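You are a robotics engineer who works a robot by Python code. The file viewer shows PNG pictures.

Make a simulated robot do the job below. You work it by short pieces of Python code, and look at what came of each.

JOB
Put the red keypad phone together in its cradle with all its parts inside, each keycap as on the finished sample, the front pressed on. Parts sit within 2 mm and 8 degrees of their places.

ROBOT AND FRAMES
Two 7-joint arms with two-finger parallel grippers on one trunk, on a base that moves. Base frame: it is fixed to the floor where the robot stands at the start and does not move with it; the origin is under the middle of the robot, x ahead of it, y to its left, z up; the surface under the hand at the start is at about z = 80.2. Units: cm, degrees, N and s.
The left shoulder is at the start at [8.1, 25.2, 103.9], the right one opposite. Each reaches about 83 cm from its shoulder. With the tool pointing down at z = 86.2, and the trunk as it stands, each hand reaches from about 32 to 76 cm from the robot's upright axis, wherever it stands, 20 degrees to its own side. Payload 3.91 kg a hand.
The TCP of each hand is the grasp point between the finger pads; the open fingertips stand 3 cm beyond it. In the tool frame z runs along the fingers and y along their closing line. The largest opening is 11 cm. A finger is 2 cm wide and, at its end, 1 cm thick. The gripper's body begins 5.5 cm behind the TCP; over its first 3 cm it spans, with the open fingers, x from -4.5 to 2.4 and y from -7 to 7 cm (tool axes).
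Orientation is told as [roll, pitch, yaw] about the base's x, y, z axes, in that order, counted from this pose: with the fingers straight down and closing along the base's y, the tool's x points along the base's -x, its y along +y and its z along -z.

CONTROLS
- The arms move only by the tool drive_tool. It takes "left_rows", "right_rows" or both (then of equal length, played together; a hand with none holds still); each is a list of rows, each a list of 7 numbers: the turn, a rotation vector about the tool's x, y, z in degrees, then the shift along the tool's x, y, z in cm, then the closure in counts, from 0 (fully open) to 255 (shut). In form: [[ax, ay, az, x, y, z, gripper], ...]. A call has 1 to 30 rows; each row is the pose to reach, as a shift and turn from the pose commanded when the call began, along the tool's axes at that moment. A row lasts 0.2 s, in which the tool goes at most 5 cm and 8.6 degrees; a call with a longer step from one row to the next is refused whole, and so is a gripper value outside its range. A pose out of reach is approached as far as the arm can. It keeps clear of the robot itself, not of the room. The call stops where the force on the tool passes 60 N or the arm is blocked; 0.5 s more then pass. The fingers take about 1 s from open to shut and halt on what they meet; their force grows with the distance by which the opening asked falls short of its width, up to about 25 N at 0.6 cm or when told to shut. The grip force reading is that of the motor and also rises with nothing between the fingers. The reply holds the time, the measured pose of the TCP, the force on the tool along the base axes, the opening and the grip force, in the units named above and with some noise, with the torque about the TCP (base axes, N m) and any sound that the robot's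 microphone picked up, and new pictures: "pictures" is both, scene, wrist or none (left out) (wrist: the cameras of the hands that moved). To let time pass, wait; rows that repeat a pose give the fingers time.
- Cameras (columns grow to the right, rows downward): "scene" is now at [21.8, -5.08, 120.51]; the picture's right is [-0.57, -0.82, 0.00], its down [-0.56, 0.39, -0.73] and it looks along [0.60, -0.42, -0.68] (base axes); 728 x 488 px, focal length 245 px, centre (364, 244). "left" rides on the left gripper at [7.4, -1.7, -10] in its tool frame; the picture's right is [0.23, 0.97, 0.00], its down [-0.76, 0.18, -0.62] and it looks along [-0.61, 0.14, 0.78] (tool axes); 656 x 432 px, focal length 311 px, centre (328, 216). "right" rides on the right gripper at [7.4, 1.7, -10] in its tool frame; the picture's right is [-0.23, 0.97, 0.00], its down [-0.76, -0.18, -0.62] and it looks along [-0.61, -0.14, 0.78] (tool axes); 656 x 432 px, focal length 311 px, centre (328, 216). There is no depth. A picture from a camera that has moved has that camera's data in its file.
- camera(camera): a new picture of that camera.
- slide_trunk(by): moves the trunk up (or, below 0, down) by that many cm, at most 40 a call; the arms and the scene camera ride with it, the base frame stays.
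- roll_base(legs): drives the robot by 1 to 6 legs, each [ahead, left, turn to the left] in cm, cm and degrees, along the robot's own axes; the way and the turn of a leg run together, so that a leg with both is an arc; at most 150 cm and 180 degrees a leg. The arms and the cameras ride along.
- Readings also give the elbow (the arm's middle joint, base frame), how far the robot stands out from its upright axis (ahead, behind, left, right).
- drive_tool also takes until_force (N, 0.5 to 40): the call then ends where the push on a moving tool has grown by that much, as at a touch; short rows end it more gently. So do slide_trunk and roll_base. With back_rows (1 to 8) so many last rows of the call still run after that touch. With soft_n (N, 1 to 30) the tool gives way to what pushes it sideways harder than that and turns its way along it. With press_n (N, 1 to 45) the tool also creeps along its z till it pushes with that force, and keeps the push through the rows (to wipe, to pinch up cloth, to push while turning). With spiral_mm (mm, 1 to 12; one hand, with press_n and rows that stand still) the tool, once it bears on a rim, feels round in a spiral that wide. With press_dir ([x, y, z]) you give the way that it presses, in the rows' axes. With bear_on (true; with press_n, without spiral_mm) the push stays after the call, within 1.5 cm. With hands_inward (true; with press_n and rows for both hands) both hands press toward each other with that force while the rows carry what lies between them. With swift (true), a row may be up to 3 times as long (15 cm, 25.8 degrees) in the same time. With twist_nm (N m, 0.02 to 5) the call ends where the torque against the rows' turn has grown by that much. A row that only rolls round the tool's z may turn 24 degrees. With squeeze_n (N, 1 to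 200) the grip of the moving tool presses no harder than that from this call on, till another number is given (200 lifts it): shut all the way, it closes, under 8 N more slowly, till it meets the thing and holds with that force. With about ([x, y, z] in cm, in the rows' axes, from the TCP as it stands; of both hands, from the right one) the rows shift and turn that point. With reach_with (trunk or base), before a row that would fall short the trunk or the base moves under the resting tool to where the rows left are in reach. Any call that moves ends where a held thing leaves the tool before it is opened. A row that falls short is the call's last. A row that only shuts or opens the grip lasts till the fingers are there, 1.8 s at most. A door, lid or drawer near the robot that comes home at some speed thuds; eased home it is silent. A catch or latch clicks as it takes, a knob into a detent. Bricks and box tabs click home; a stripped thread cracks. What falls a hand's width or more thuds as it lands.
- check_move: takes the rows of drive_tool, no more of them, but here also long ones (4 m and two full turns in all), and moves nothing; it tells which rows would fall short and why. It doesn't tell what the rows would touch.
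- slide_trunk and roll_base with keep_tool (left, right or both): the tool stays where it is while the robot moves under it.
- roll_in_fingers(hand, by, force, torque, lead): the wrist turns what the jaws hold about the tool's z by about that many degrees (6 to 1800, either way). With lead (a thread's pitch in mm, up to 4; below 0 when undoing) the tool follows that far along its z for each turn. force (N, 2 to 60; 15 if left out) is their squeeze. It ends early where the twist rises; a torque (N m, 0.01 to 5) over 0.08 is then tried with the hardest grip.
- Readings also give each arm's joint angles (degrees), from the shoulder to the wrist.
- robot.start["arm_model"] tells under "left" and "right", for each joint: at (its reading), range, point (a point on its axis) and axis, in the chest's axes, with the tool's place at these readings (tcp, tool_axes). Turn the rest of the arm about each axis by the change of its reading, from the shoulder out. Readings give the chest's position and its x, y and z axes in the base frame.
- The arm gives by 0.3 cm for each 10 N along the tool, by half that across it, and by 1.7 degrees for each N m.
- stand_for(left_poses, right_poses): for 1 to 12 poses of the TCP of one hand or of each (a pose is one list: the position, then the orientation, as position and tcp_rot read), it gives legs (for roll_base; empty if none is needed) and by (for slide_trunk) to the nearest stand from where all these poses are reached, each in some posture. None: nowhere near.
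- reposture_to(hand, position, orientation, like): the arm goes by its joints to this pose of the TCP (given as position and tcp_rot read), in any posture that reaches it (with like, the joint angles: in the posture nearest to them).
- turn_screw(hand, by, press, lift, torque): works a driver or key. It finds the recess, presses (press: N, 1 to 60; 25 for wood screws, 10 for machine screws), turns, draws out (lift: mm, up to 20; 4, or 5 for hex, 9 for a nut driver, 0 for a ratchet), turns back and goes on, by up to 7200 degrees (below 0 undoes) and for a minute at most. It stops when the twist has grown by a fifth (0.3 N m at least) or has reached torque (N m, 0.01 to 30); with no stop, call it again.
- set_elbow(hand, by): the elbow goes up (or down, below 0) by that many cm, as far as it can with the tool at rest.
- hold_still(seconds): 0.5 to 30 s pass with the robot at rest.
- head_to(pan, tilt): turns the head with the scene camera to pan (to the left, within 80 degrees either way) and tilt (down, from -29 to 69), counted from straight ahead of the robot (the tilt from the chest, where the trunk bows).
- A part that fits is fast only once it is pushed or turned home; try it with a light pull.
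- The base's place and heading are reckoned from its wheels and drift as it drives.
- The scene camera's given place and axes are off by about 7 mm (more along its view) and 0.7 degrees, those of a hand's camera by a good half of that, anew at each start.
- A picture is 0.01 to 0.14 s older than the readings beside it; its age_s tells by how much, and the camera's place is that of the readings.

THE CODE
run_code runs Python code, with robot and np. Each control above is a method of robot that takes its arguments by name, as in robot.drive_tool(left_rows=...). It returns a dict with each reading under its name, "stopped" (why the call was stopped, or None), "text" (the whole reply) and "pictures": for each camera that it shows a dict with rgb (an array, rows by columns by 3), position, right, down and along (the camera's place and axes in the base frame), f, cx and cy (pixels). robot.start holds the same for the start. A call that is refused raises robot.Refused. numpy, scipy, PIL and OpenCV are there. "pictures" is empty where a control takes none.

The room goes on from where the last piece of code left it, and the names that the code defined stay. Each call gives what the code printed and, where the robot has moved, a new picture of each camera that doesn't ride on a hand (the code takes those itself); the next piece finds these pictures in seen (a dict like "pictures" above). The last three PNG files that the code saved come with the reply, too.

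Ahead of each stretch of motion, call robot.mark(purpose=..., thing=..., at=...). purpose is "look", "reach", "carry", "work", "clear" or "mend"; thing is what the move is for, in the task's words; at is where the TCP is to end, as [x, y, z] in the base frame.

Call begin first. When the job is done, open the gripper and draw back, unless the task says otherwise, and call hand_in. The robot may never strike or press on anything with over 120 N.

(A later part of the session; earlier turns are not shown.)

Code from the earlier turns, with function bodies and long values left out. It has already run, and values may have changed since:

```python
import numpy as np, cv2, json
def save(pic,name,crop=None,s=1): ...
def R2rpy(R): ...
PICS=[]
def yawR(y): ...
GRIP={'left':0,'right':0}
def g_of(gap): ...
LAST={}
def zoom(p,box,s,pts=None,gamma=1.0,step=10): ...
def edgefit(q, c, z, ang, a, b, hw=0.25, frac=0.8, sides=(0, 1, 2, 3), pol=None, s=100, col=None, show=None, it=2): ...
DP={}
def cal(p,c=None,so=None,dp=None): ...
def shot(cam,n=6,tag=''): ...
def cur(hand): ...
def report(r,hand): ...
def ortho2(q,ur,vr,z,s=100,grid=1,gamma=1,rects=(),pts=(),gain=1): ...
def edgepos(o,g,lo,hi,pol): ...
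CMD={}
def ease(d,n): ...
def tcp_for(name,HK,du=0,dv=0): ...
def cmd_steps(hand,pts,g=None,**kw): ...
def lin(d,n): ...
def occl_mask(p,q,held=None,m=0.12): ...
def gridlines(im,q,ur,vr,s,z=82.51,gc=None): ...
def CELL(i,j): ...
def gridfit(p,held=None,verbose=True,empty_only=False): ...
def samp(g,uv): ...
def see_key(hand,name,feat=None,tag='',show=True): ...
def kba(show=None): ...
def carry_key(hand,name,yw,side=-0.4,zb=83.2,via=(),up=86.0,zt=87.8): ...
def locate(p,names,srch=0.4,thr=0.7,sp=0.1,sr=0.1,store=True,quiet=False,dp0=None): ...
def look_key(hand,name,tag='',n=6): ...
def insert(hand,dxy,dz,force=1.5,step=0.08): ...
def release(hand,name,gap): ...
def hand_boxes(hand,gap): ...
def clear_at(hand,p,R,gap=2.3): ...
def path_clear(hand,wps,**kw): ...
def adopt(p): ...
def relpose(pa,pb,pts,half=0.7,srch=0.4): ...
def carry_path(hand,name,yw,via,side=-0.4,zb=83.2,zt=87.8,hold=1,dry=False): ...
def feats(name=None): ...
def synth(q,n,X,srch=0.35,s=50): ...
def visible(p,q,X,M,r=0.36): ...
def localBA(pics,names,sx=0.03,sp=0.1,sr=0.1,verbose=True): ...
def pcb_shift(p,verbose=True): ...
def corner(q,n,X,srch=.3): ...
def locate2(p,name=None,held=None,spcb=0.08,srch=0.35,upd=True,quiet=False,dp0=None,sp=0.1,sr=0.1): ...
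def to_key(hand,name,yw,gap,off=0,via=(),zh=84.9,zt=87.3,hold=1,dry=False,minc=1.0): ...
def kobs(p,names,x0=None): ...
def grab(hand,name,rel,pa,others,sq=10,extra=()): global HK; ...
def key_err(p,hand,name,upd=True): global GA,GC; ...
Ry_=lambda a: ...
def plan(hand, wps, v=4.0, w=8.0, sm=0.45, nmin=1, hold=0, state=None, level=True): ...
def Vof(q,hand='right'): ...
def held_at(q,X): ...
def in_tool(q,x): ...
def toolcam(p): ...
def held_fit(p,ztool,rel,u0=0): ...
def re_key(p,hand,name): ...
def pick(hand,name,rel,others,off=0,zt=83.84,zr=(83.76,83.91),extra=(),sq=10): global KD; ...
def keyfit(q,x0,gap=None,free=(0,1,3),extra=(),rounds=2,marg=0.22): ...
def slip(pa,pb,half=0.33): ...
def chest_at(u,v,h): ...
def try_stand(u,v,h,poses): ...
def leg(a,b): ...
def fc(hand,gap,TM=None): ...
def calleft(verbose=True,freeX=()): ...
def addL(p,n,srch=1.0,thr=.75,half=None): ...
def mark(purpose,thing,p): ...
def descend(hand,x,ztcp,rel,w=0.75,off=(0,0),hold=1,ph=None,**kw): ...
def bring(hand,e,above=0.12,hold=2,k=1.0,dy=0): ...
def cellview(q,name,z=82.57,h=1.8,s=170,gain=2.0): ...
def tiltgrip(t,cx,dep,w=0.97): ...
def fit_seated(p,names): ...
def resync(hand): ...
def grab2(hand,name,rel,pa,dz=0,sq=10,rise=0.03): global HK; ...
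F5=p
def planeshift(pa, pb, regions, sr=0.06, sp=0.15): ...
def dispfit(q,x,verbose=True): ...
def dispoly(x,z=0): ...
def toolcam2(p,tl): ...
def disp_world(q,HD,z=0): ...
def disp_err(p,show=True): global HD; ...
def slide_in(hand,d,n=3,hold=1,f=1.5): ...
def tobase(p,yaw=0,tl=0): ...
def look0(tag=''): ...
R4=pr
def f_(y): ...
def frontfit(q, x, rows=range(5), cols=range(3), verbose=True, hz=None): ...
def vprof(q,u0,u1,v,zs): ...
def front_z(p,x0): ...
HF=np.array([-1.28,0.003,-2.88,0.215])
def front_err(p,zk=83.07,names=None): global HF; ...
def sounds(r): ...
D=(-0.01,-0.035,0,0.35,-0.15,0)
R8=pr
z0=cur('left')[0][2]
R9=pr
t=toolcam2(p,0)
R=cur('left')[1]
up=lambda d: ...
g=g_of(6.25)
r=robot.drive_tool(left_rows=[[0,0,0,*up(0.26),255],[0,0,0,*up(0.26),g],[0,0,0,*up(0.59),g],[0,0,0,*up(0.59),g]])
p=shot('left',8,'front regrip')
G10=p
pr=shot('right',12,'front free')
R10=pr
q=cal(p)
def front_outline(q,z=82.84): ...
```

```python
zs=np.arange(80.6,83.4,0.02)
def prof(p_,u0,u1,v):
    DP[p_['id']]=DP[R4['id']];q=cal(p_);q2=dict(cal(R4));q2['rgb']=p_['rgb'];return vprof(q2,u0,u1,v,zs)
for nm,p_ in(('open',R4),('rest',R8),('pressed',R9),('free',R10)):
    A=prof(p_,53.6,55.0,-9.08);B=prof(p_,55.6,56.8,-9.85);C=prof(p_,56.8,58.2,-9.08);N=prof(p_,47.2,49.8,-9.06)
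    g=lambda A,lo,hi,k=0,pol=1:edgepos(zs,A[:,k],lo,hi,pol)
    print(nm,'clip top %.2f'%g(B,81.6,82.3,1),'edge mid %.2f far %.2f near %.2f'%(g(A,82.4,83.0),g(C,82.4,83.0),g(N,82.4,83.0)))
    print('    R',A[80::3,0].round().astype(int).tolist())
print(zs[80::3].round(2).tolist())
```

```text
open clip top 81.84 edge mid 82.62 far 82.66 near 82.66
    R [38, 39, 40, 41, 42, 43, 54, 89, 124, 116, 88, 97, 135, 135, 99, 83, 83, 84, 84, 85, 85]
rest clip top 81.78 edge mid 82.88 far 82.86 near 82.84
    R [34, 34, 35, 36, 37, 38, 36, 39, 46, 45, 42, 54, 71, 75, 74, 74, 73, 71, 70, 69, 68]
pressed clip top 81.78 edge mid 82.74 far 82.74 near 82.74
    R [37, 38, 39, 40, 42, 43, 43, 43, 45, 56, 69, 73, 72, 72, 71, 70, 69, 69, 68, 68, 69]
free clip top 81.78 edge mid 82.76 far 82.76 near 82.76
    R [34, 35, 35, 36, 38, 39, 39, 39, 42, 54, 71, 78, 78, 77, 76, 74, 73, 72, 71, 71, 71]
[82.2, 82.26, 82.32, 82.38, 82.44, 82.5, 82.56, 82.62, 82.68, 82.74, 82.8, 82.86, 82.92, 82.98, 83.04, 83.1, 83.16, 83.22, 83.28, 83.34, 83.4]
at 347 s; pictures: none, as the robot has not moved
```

```python
r=cmd_steps('left',[(0,0.05,0.08,0)]*2)
shot('left',1,'x');p=shot('left',8,'front regrip2');G11=p
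locate2(p,None,spcb=0.01,upd=False);q=cal(p);print(q['tp'].round(3),R2rpy(q['R']).round(2),LAST['r']['left_position'][2],p['raw'][0][2])
if 85.665<q['tp'][2]<85.725:
    g=g_of(5.48);r=robot.drive_tool(left_rows=[[0,0,0,0,0,0,g]],squeeze_n=9);GRIP['left']=g;report(r,'left')
```

```text
left t=347.8 p=[51.48 -7.06 85.53] rpy=[-0.12  0.18] yaw=-1.08 gap=6.3 gf=0.0 F=[-0.4  0.1  0.5] el=[ 59.  23. 109.] q=[135, 20, -99, 111, -82, 81, -71] 
   fk moved [ 0.003 -0.009 -0.002] [ 0.  0. -0.] asked [0.   0.05 0.08 0.  ]
located 278 dp [-0.057  0.032  0.08   0.025  0.018 -0.01 ] fix 5 pcb 0 rms 0.11 pcb shift [0. 0. 0.]  dropped []
[51.398 -6.241 85.611] [-0.09  0.2  -0.36] 85.63 85.68355648309192
at 348 s; pictures: scene
```

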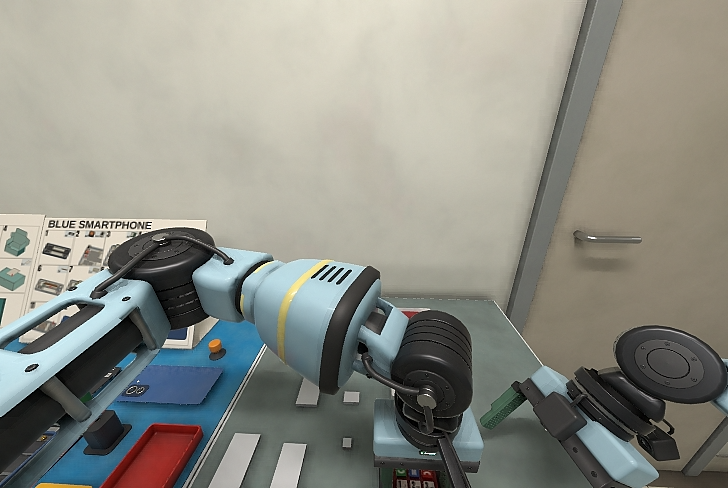

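```python
r=cmd_steps('left',[(0,0.02,0.03,0)]*2)
shot('left',1,'x');p=shot('left',8,'front regrip3');G11=p
locate2(p,None,spcb=0.01,upd=False);q=cal(p);print(q['tp'].round(3),R2rpy(q['R']).round(2),LAST['r']['left_position'][2],p['raw'][0][2])
if 85.665<q['tp'][2]<85.725:
    g=g_of(5.48);r=robot.drive_tool(left_rows=[[0,0,0,0,0,0,g]],squeeze_n=9);GRIP['left']=g;report(r,'left')
```

```text
left t=348.3 p=[51.42 -6.97 85.52] rpy=[-0.1  0.2] yaw=-1.17 gap=6.3 gf=0.2 F=[ 0.1  0.6 -0.5] el=[ 59.  23. 109.] q=[135, 20, -99, 112, -82, 81, -71] 
   fk moved [-0.06   0.087 -0.007] [ 0.02  0.03 -0.1 ] asked [0.   0.02 0.03 0.  ]
located 280 dp [-0.013  0.04   0.082  0.015  0.007  0.03 ] fix 5 pcb 0 rms 0.11 pcb shift [0. 0. 0.]  dropped []
[51.38  -6.145 85.606] [-0.09  0.21 -0.42] 85.52 85.64159361192043
at 348 s; pictures: scene
```

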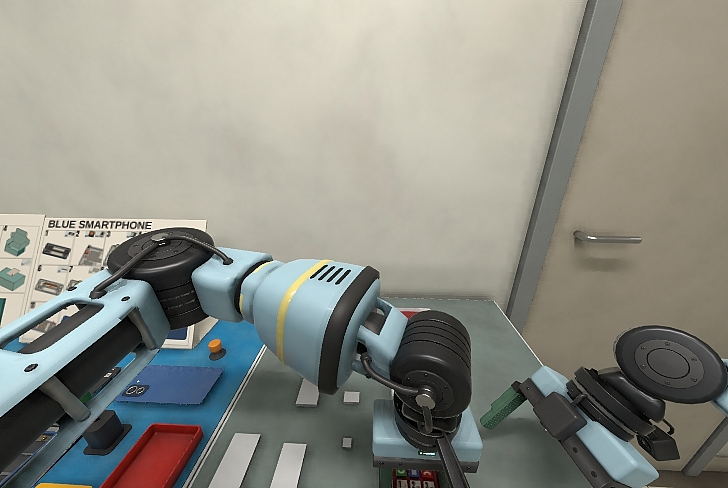

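```python
r=cmd_steps('left',[(0,0,0.06,0)]*2)
shot('left',1,'x');p=shot('left',8,'front regrip4');G11=p
locate2(p,None,spcb=0.01,upd=False);q=cal(p);print(q['tp'].round(3),R2rpy(q['R']).round(2),LAST['r']['left_position'][2],p['raw'][0][2])
if 85.66<q['tp'][2]<85.73:
    g=g_of(5.48);r=robot.drive_tool(left_rows=[[0,0,0,0,0,0,g]],squeeze_n=9);GRIP['left']=g;report(r,'left')
```

```text
left t=348.9 p=[51.48 -6.95 85.65] rpy=[-0.12  0.18] yaw=-1.08 gap=6.3 gf=0.0 F=[-0.3  0.6 -0.4] el=[ 59.  23. 109.] q=[135, 21, -99, 112, -82, 81, -71] 
   fk moved [0.056 0.022 0.123] [-0.02 -0.03  0.09] asked [0.   0.   0.06 0.  ]
located 282 dp [-0.076  0.019  0.116  0.027  0.009 -0.039] fix 5 pcb 0 rms 0.08 pcb shift [0. 0. 0.]  dropped []
[51.373 -6.145 85.762] [-0.1   0.19 -0.39] 85.78 85.80326890408203
at 349 s; pictures: scene
```

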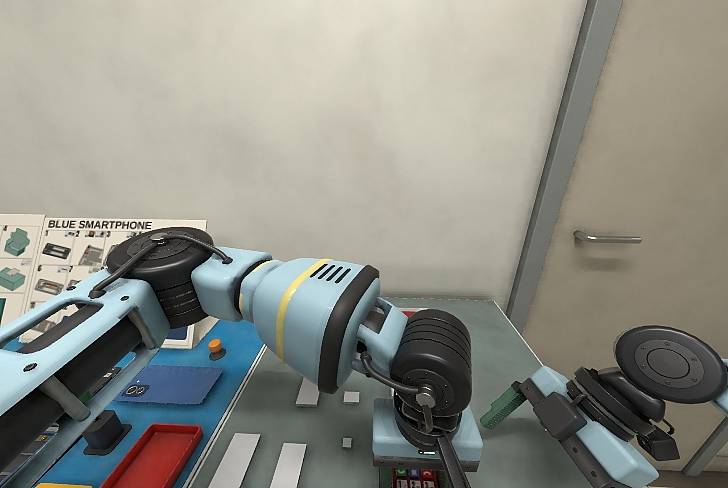

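```python
g=g_of(5.52);r=robot.drive_tool(left_rows=[[0,0,0,0,0,0,g]],squeeze_n=5);GRIP['left']=g;report(r,'left')
shot('left',1,'x');p=shot('left',8,'front pull0');G12=p;pr=shot('right',12,'front pull0');R12=pr
locate2(p,None,spcb=0.01,upd=False);q=cal(p);print(q['tp'].round(3))
```

```text
left t=349.7 p=[51.48 -6.95 85.65] rpy=[-0.12  0.18] yaw=-1.08 gap=5.75 gf=5.0 F=[ 0.1  0.1 -0.1] el=[ 59.  23. 109.] q=[135, 21, -99, 112, -82, 81, -71] 
   extra: {'left_mean force': [-0.15, -0.23, 0.13]}
located 284 dp [-0.075  0.014  0.137  0.019  0.01  -0.035] fix 5 pcb 0 rms 0.09 pcb shift [0. 0. 0.]  dropped []
[51.375 -6.15  85.783]
at 350 s; pictures: scene
```

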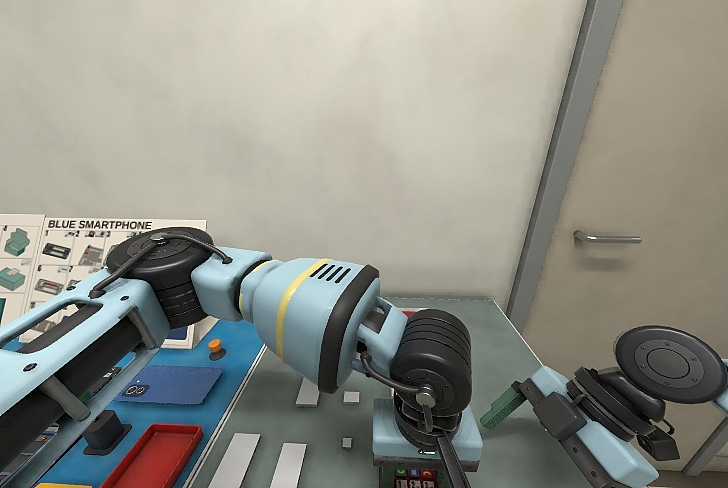

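```python
zp=cur('left')[0][2]
r=cmd_steps('left',[(0,0,0.1,0),(0,0,0.2,0),(0,0,0.2,0),(0,0,0.2,0)],until_force=2.0);print(r['stopped'],r.get('heard'))
shot('left',1,'x');p=shot('left',8,'front pull');G13=p;pr=shot('right',12,'front pull');R13=pr
locate2(p,None,spcb=0.01,upd=False);q=cal(p);print(q['tp'].round(3))
a=zoom(R12,(245,160,415,245),7,gamma=.6)[::-1,::-1];b=zoom(R13,(245,160,415,245),7,gamma=.6)[::-1,::-1];save(np.vstack([a,b]).copy(),'c.png')
save(np.hstack([ortho2(toolcam2(p_,0),(-6,6.5),(-4.5,4.5),-2.9,s=65,gain=1.5,gamma=.8) for p_ in(G12,G13)]),'a.png')
```

```text
left t=350.9 p=[51.44 -6.94 85.76] rpy=[-0.1   0.23] yaw=-1.07 gap=5.56 gf=0.1 F=[-0.5 -0.1 -0.2] el=[ 59.  23. 109.] q=[135, 21, -99, 112, -82, 81, -71] stopped in row 4 (left hand): the held thing left the tool; the commanded pose is now the measured one
   extra: {'left_mean force': [-0.49, 0.69, 0.02]}
   fk moved [-0.031  0.005  0.117] [0.03 0.06 0.01] asked [0.  0.  0.2 0. ]
stopped in row 4 (left hand): the held thing left the tool; the commanded pose is now the measured one None
located 287 dp [-0.031  0.01   0.115  0.019  0.01  -0.01 ] fix 5 pcb 0 rms 0.09 pcb shift [0. 0. 0.]  dropped []
[51.387 -6.149 85.878]
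at 351 s; pictures: scene, c.png, a.png
```

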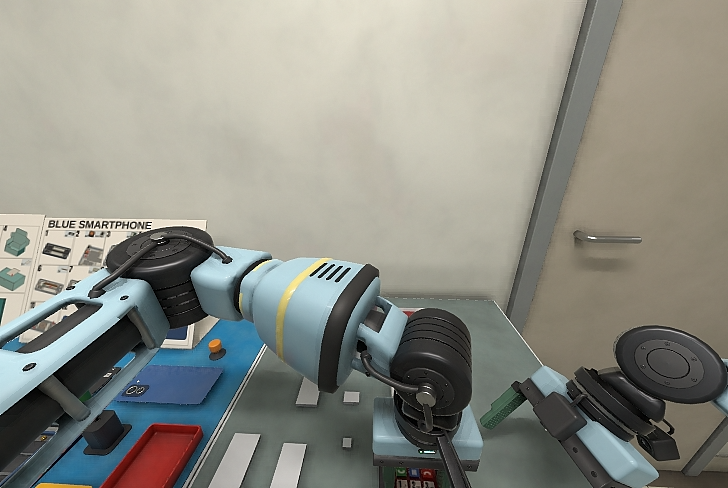

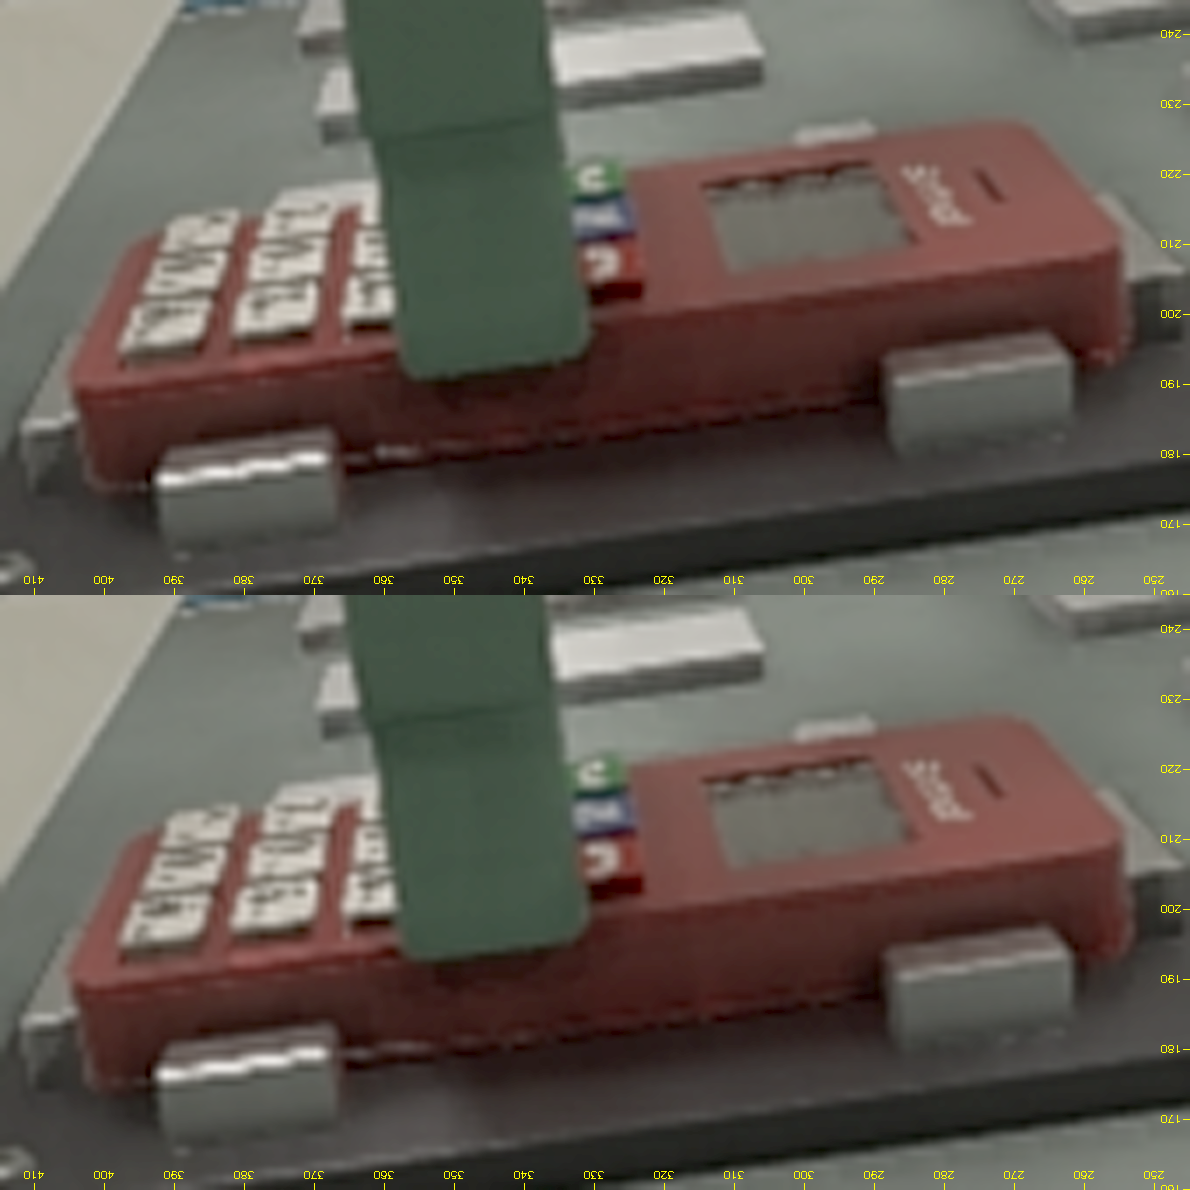

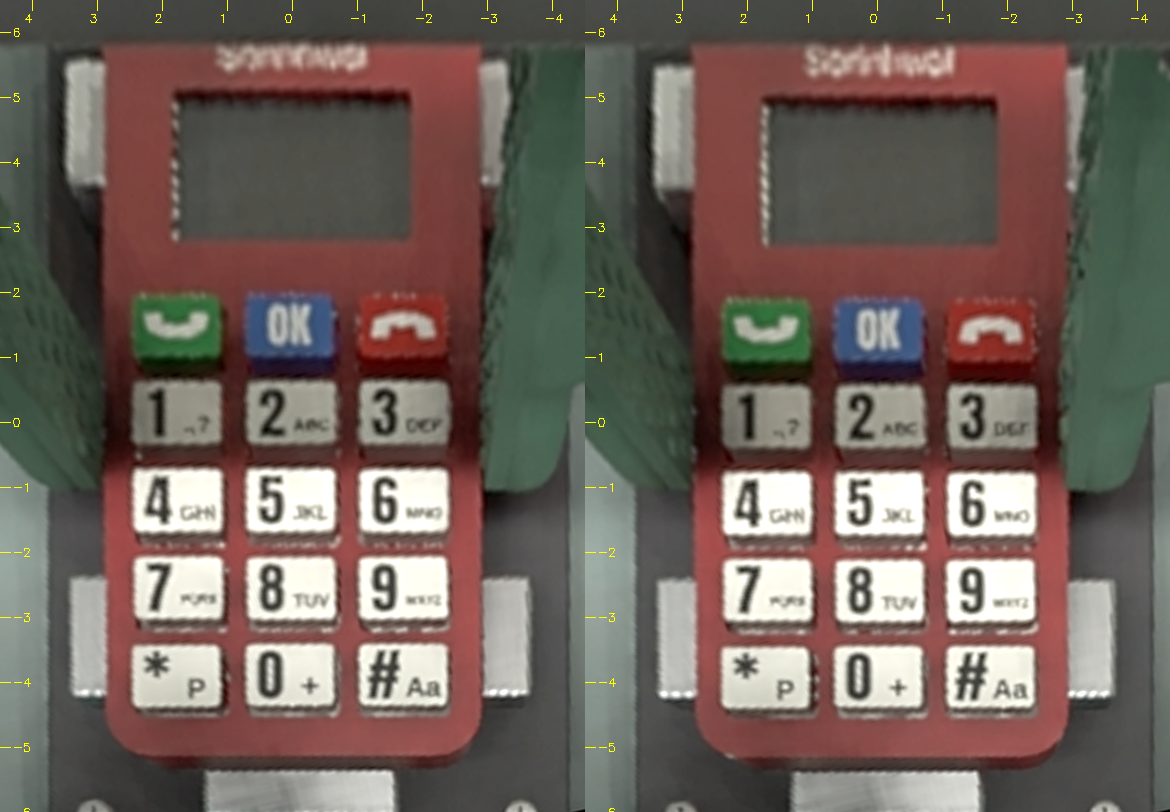

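```python
q=cal(G13);CMD['left']=(q['tp'].copy(),yawR(-0.39));c=CMD['left'][0]
wl=[(c[0],c[1],c[2]+1.5,None,7.0,1.8),(51,-3,93,None,10),(50.5,3,96.5,None,11)]
rl,_=plan('left',wl,state=CMD['left'])
n=len(rl);s_=lambda x:x*x*(3-2*x)
rr=[[0,0,0,0,0,round(-8*s_((i+1)/n),3),GRIP['right']] for i in range(n)]
path_clear('left',wl);print(n,robot.check_move(left_rows=rl,right_rows=rr)['text'])
mark('clear','front',(50.5,3,96.5))
r=robot.drive_tool(left_rows=rl,right_rows=rr);GRIP['left']=rl[-1][6];report(r,'left');report(r,'right');print(r['stopped'],r.get('heard'))
shot('left',1,'x');pl=shot('left',10,'final');pr=shot('right',10,'final');ps=shot('scene',6,'final')
save(pl,'a.png',s=1.5);q=cal(pl);save(ortho2(q,(43.5,61.5),(-11.5,-1),82.85,s=55,gain=1.4,gamma=.8),'b.png')
save(zoom(pr,(230,130,430,250),6,gamma=.7)[::-1,::-1].copy(),'c.png')
```

```text
rows 7 min clearance 12.22 fing-sample at row 0 [12.2, 12.6, 13.6, 15.1, 16.5, 17.7, 18.2]
7 every row is in reach
left t=352.8 p=[50.79  1.93 96.39] rpy=[0.03 0.04] yaw=-1.14 gap=10.85 gf=0.0 F=[-0.4  0.4 -0.7] el=[ 57.  32. 114.] q=[146, 36, -91, 123, -68, 90, -74] 
right t=352.8 p=[ 52.91 -25.16  93.71] rpy=[ -0.01 -34.1 ] yaw=97.05 gap=10.84 gf=0.0 F=[-0.4  0.9 -0.6] el=[ 27. -50. 105.] q=[127, 42, -84, 95, 123, -82, -64] 
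None None
at 353 s; pictures: scene, a.png, b.png, c.png
```

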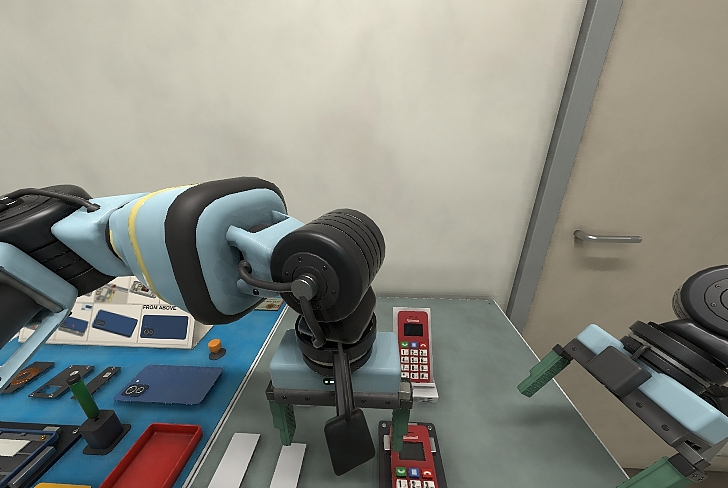

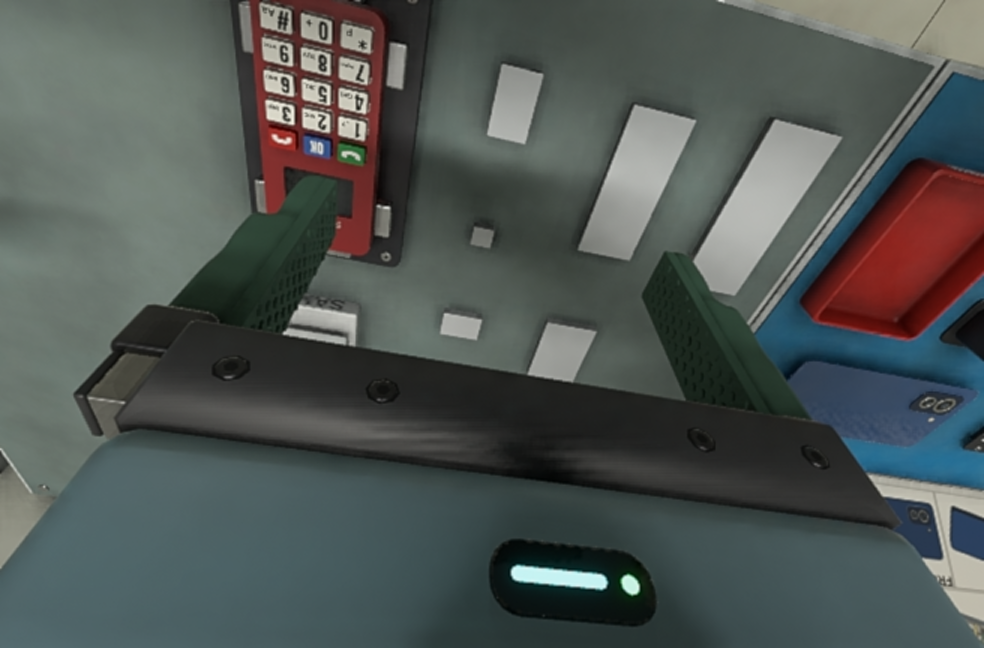

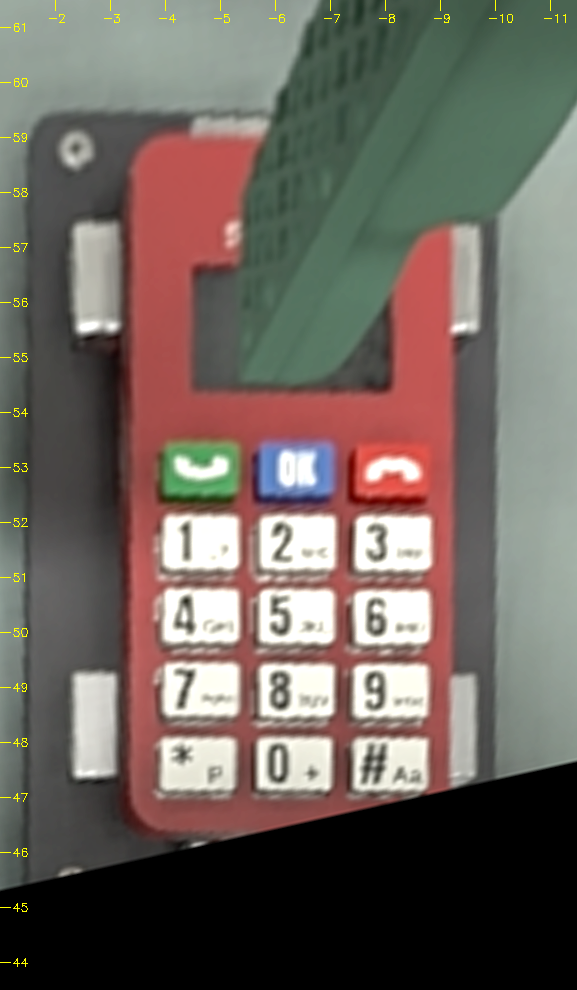

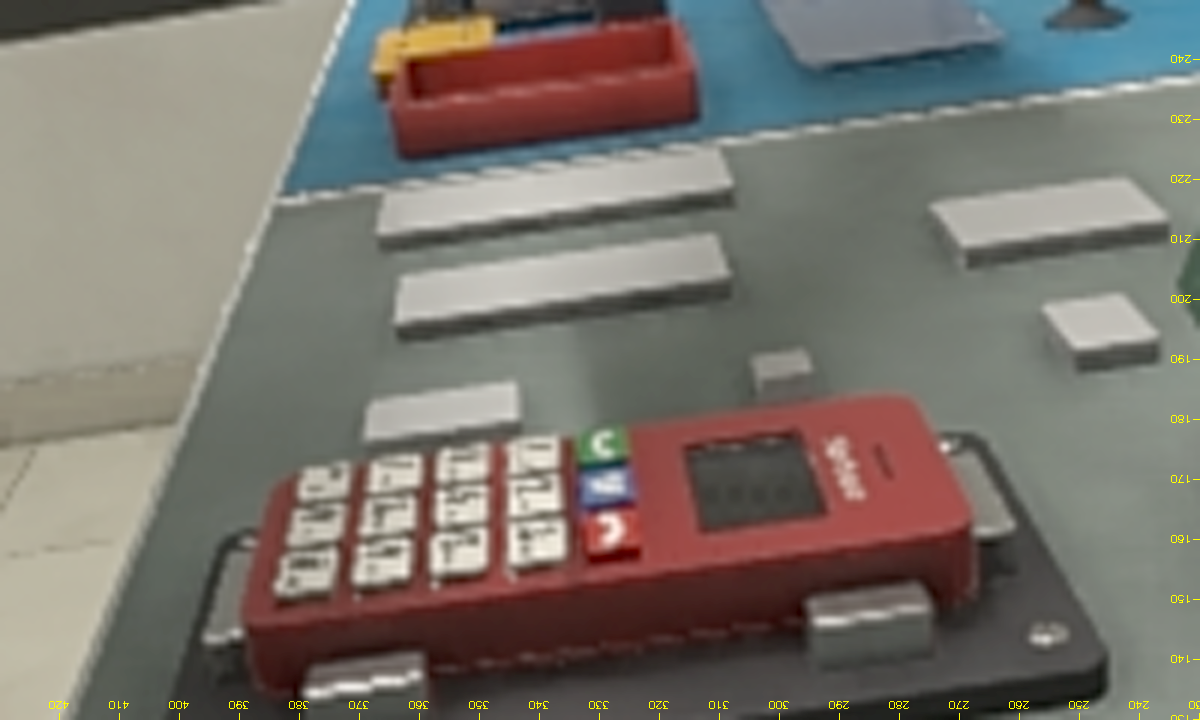

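```python
a=zoom(PICS[1],(345,0,520,170),4)[::-1,::-1];b=cv2.resize(ortho2(cal(G10),(46,57),(-10.5,-1.8),83.0,s=62,gain=1.4,gamma=.8),(540,680))
c=zoom(F5,(520,200,656,370),4)[::-1,::-1]
save(np.hstack([a,c,b]).copy(),'a.png')
```

```text
at 353 s; pictures: a.png
```

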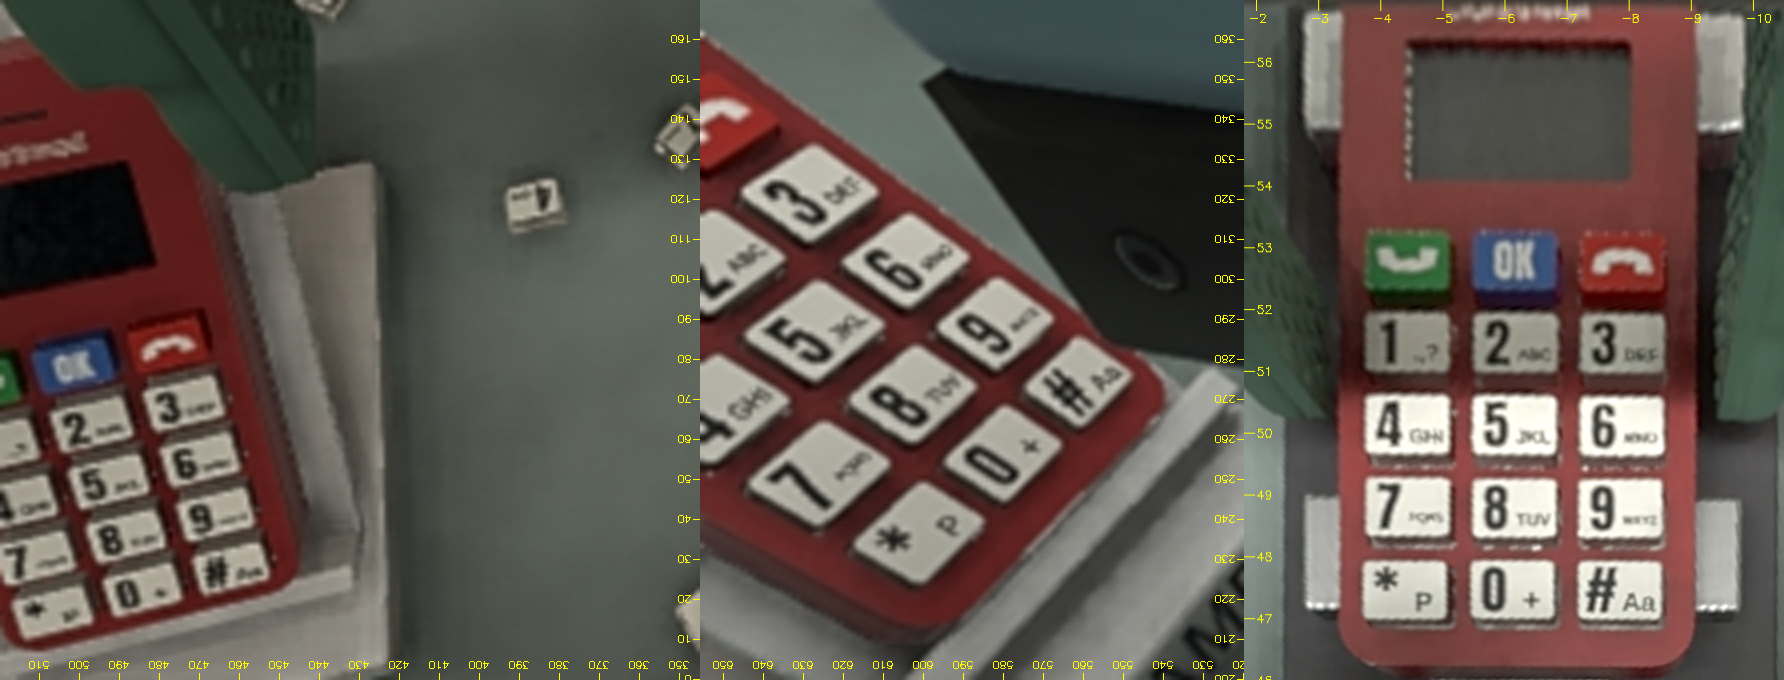

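Request:
hand_in()

```text
Handed in.
```

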